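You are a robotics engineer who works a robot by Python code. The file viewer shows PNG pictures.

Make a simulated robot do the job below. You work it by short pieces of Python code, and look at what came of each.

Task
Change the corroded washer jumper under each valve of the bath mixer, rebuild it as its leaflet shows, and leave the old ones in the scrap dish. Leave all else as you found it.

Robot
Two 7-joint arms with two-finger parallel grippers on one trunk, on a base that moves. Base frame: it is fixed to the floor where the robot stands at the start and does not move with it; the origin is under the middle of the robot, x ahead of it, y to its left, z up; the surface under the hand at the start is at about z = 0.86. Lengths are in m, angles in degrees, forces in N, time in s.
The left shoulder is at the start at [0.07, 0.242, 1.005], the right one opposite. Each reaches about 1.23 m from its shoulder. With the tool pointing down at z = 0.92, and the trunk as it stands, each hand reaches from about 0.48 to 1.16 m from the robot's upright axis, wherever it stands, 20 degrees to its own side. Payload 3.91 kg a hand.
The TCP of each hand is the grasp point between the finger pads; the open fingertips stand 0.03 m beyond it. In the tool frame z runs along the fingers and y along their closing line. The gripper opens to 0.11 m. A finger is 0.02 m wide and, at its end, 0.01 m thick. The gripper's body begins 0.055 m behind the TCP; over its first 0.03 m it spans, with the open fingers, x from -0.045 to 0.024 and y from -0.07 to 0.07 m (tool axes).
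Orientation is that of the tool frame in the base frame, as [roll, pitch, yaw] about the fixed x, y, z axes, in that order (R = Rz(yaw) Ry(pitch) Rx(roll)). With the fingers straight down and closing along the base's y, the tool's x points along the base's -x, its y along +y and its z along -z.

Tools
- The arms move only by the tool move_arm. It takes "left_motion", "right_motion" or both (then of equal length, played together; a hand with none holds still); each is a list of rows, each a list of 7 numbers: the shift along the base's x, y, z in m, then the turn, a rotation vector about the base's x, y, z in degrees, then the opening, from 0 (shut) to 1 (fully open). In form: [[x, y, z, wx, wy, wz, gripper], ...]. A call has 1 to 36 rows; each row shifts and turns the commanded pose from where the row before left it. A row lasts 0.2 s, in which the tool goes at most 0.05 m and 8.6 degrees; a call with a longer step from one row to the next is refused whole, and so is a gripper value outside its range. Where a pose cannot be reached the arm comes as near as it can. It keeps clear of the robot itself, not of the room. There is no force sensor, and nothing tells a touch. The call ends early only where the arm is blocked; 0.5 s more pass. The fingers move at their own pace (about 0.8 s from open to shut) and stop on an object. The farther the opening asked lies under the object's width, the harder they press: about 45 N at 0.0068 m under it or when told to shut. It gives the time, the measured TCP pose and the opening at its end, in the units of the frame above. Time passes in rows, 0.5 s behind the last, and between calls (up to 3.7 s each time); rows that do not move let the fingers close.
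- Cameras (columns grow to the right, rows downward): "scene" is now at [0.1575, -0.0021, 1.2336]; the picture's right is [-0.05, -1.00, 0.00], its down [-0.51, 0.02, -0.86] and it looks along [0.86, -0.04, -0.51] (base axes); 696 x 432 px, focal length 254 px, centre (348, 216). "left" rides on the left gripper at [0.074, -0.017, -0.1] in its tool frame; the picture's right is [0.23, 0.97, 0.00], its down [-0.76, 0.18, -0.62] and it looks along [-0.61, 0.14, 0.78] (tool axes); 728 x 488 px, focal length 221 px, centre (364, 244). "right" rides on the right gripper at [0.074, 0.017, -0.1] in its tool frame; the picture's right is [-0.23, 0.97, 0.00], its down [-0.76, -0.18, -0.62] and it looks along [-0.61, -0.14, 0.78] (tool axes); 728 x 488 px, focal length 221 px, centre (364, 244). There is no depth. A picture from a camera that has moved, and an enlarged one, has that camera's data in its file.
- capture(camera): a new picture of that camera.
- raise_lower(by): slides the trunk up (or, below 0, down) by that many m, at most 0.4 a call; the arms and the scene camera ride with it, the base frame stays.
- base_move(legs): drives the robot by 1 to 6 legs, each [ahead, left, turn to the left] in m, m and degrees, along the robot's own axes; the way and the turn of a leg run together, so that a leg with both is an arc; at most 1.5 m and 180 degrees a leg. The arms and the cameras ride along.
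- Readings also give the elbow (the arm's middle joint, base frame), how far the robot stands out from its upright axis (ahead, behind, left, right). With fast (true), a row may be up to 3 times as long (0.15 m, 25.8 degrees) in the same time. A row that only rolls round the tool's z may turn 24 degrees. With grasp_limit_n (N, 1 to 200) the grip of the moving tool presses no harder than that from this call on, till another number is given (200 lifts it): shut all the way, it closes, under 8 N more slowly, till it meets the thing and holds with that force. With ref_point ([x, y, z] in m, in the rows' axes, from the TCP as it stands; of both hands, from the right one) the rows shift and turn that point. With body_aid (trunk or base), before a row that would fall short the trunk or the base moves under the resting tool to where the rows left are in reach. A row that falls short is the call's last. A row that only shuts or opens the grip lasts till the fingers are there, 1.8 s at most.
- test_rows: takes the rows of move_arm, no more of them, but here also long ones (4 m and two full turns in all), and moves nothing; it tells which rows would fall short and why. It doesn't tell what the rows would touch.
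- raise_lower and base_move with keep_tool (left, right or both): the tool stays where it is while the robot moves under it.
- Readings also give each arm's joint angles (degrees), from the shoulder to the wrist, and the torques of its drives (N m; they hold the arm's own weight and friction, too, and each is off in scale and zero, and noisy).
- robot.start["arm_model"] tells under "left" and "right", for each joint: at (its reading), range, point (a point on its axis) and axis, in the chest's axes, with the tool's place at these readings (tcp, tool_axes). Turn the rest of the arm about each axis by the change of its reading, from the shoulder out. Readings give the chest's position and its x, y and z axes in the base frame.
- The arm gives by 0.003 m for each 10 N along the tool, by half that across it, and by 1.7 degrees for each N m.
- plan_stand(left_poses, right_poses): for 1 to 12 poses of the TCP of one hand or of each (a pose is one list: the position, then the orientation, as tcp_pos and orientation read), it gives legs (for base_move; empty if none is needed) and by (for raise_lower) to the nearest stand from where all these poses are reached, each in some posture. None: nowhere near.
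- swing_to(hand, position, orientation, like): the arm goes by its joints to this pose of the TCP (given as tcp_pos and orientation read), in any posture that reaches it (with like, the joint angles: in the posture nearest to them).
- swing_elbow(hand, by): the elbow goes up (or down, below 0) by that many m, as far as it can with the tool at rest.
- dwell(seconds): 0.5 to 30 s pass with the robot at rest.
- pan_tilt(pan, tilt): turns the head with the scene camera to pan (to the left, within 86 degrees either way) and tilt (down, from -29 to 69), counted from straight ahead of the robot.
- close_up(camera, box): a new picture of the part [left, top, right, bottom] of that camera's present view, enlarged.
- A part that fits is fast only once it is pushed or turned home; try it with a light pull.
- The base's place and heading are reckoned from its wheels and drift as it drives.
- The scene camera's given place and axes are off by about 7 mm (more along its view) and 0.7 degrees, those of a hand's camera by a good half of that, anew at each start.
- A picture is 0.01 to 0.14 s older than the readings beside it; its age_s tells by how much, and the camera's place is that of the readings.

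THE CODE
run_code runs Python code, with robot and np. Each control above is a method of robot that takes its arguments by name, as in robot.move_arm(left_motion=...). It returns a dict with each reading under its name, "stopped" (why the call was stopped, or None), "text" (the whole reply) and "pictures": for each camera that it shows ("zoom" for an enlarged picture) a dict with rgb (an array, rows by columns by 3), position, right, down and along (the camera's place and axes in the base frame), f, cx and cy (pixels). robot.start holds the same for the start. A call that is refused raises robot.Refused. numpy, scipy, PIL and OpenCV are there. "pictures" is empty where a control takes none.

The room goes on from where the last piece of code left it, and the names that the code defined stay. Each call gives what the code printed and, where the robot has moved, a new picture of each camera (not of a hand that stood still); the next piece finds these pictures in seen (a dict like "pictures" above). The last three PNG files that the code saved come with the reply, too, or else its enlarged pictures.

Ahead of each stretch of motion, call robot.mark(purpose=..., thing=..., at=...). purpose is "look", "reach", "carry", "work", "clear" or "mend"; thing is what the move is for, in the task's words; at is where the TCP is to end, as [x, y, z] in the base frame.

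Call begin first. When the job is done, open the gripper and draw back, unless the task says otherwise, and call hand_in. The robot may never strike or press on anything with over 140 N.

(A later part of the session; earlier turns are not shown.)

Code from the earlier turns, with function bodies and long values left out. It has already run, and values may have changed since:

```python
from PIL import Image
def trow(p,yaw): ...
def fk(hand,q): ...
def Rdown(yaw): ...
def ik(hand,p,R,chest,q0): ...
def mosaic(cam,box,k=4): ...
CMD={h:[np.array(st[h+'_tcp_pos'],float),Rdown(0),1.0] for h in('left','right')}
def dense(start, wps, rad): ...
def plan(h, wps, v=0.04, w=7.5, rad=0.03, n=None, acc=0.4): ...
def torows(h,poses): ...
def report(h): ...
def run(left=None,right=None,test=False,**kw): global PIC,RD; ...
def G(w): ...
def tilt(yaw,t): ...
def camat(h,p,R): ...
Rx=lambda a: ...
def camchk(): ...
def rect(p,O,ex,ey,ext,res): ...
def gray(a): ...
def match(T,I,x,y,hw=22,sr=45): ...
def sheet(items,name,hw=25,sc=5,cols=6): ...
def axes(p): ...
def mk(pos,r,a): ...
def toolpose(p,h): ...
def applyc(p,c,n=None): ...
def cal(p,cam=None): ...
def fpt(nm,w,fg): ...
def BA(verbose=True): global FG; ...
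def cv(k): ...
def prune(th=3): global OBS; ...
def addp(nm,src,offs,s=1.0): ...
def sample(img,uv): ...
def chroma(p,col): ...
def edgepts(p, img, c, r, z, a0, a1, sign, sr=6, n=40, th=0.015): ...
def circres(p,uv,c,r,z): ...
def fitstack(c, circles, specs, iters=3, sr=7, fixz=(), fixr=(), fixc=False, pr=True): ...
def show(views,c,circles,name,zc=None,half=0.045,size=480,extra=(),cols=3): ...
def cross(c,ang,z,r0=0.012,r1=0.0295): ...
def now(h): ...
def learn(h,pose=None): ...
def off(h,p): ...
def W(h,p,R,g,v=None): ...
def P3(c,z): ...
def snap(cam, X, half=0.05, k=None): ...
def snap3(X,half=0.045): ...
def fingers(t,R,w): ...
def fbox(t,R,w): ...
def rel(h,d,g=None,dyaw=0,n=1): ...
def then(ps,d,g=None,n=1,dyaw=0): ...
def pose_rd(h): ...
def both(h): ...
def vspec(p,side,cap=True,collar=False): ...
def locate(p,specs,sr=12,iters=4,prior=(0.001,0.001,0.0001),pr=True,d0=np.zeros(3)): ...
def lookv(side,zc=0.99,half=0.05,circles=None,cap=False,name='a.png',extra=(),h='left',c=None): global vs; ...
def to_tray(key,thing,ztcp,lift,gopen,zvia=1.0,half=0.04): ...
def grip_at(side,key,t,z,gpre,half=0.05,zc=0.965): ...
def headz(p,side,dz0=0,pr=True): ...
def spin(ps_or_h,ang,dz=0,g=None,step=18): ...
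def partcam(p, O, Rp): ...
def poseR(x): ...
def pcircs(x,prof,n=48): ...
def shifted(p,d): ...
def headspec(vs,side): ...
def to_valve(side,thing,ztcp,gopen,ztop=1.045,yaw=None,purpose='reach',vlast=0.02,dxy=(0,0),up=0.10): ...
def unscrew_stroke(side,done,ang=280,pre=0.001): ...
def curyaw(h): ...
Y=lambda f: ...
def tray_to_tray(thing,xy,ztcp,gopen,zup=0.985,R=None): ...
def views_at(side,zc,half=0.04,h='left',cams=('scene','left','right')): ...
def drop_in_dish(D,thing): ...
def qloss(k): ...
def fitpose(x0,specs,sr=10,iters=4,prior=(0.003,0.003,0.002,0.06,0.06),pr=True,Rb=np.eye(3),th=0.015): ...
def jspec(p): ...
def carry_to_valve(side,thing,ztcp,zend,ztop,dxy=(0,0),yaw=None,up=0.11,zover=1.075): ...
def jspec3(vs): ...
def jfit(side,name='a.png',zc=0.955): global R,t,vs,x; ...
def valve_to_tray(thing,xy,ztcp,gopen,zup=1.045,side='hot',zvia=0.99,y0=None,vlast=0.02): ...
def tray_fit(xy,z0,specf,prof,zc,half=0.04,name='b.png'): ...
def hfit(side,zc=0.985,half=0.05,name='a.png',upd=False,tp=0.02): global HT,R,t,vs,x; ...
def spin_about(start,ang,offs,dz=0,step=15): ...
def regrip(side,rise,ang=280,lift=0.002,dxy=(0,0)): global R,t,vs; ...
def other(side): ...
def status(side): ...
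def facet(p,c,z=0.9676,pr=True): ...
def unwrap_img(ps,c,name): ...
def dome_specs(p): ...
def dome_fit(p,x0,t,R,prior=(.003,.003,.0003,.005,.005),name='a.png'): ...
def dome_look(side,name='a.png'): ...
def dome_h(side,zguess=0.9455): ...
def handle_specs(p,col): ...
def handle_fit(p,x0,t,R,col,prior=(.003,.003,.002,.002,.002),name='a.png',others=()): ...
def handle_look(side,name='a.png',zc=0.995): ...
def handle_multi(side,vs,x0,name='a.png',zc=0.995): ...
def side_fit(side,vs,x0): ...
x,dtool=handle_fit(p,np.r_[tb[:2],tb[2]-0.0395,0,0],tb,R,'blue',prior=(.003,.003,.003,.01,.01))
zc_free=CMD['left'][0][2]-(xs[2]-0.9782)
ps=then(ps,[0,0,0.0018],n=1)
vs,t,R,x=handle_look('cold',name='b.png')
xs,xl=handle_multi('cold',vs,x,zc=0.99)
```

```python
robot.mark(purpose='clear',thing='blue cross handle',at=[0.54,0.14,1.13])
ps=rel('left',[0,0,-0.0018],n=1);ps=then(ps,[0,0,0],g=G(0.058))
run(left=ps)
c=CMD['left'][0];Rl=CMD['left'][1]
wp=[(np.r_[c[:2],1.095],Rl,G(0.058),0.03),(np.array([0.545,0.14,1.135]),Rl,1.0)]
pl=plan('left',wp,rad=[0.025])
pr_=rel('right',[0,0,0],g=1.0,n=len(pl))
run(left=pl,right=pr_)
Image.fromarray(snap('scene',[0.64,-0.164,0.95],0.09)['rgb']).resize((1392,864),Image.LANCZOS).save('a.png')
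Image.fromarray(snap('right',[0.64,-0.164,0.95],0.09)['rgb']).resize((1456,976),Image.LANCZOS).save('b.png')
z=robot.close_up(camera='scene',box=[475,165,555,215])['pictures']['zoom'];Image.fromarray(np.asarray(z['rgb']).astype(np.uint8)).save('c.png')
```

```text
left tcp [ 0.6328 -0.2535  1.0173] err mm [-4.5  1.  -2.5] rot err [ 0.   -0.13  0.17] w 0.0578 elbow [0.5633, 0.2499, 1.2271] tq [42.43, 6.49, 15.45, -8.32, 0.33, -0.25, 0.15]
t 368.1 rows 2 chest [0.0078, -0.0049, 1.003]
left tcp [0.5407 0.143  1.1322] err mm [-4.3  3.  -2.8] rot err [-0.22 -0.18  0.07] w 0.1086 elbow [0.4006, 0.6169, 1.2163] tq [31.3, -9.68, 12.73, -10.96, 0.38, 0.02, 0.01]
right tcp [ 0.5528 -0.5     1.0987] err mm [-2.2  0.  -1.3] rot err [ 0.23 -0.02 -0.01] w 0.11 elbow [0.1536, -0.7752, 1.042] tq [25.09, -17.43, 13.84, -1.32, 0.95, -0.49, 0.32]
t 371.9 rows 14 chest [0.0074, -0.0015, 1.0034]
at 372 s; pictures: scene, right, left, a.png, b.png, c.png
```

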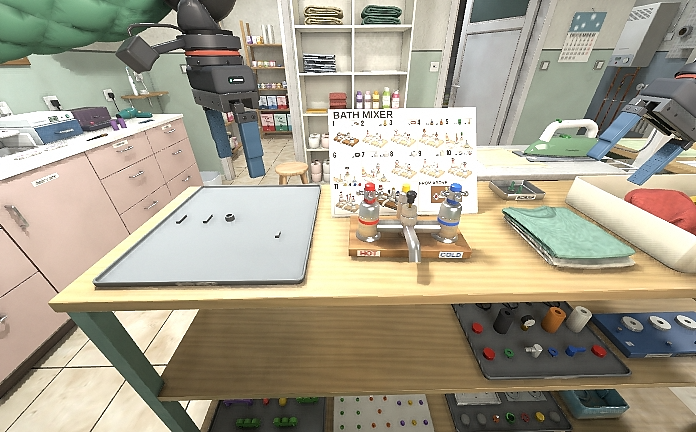

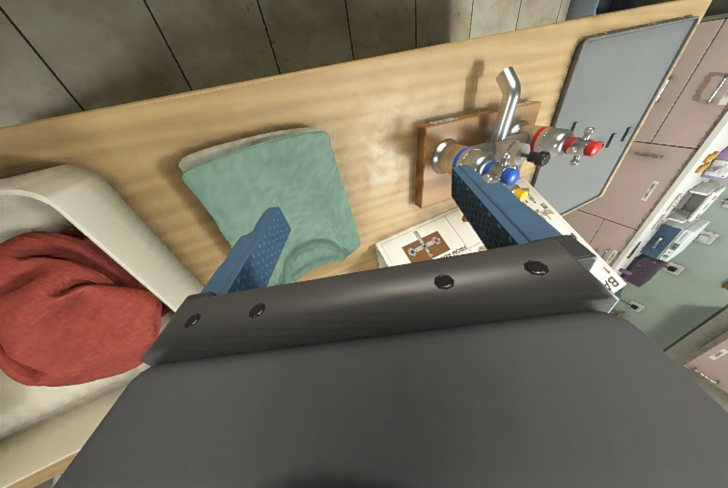

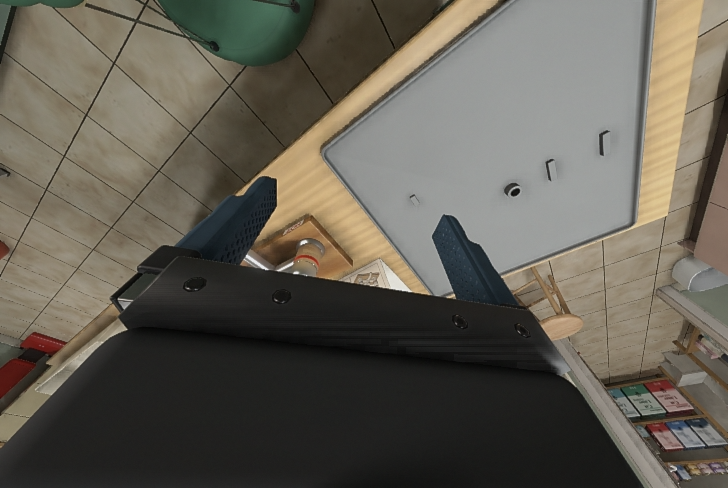

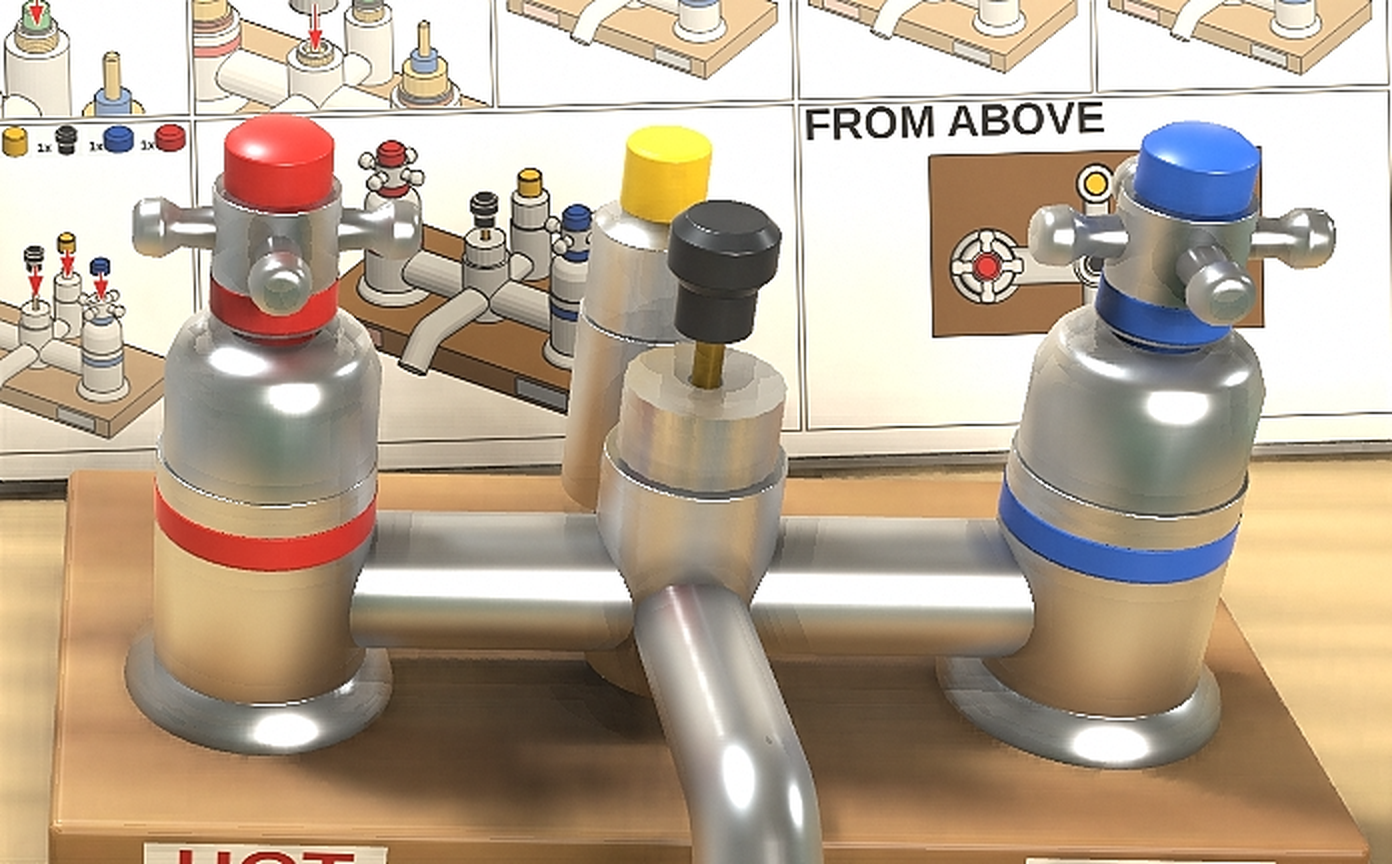

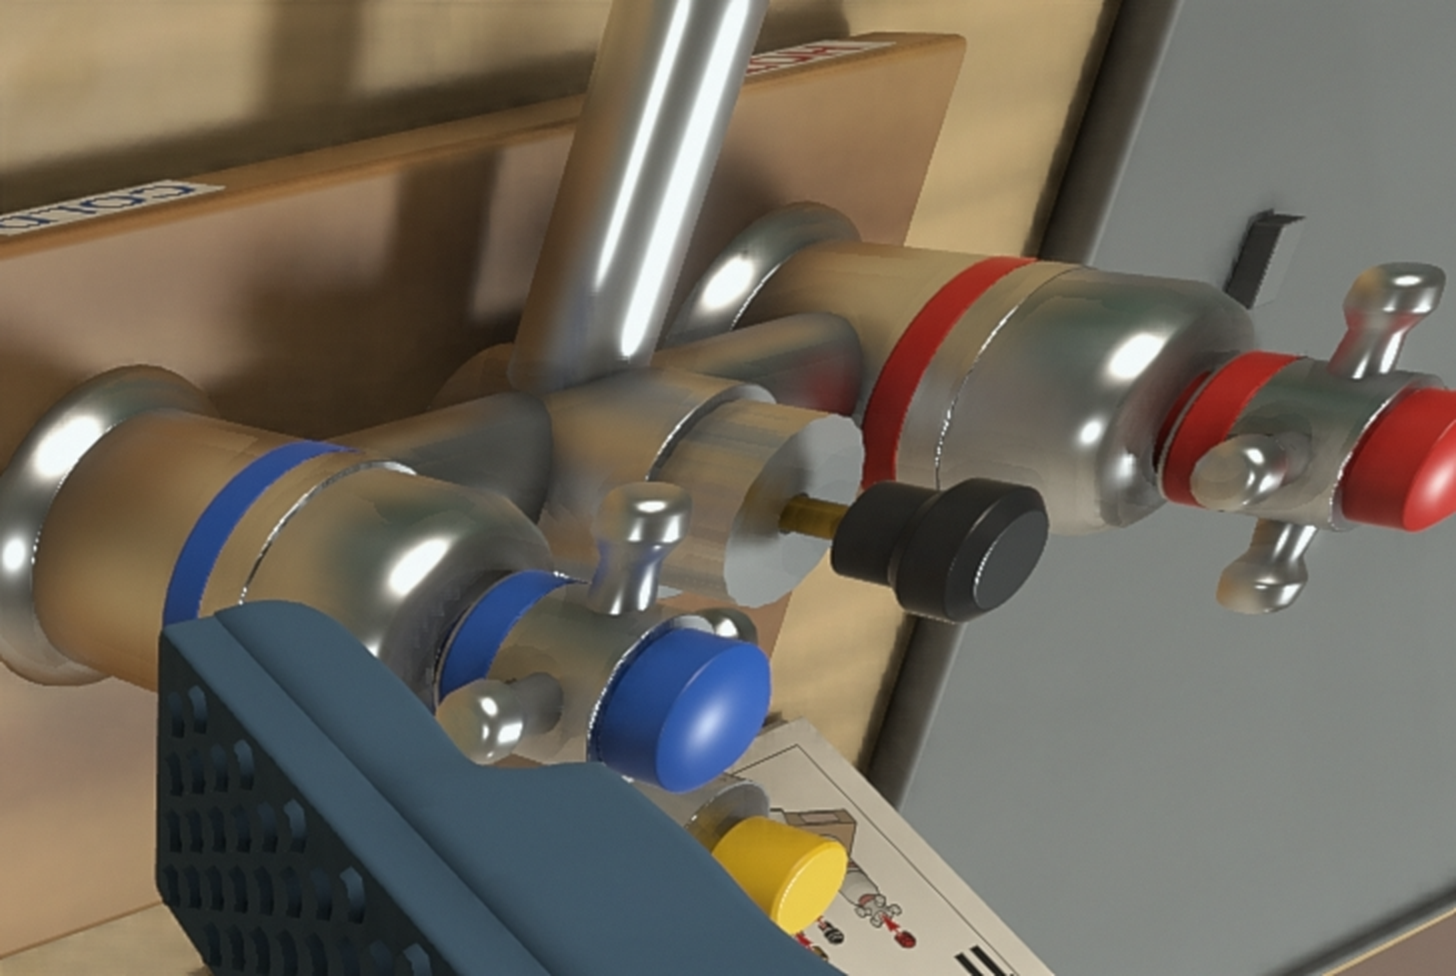

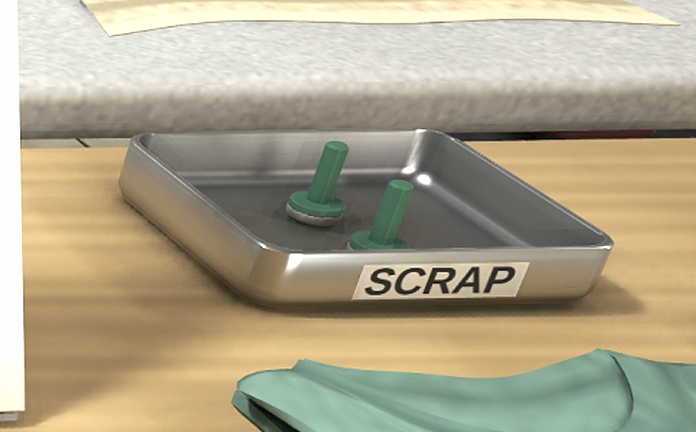

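```python
a=np.asarray(robot.start['pictures']['scene']['rgb']).astype(np.uint8);b=np.asarray(robot.capture(camera='scene')['pictures']['scene']['rgb']).astype(np.uint8)
im=np.vstack([a[90:320,40:696],b[90:320,40:696]])
Image.fromarray(im).resize((im.shape[1]*2,im.shape[0]*2),Image.LANCZOS).save('a.png')
```

```text
at 372 s; pictures: a.png
```

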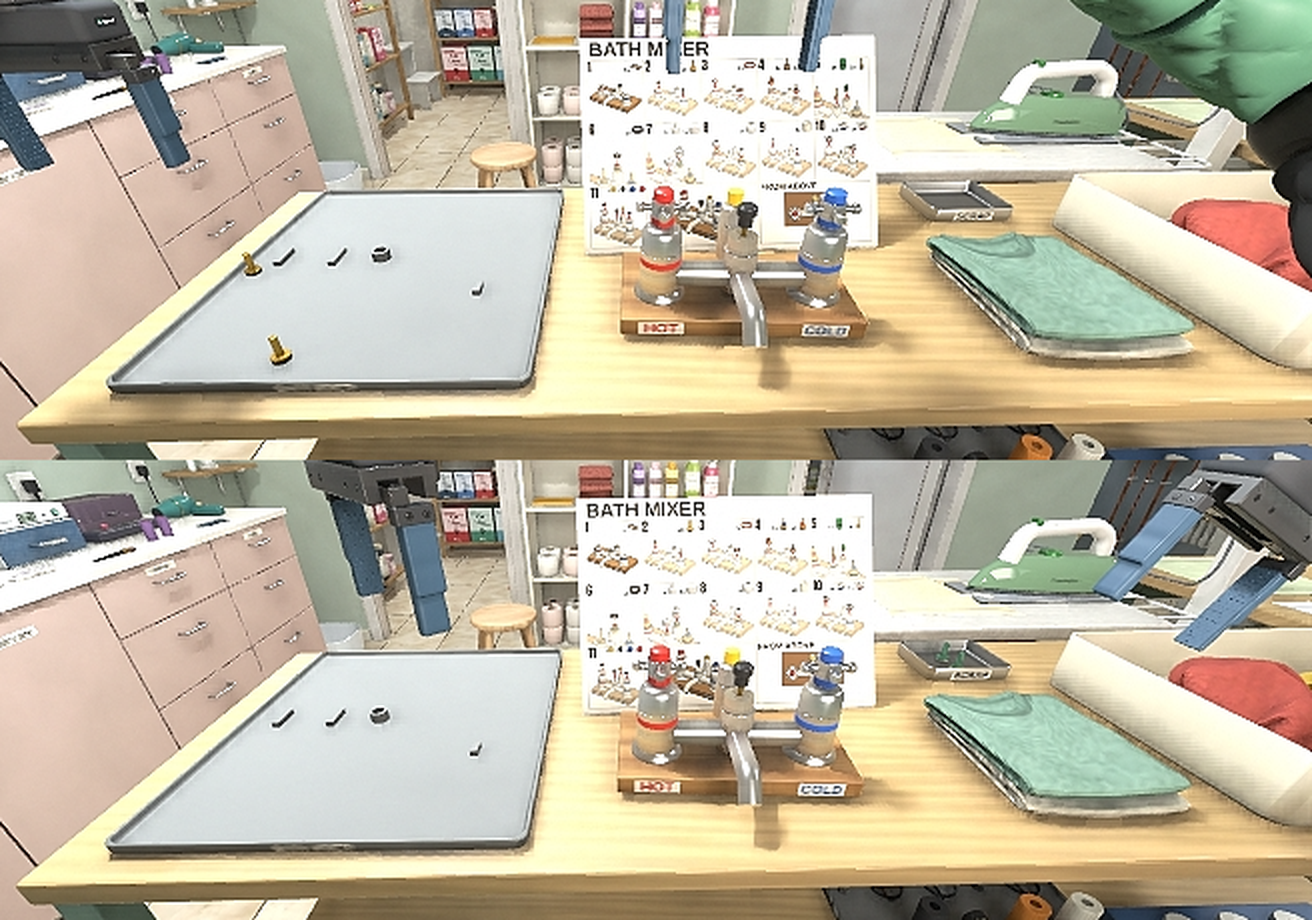

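Request:
hand_in()

```text
Handed in.
```

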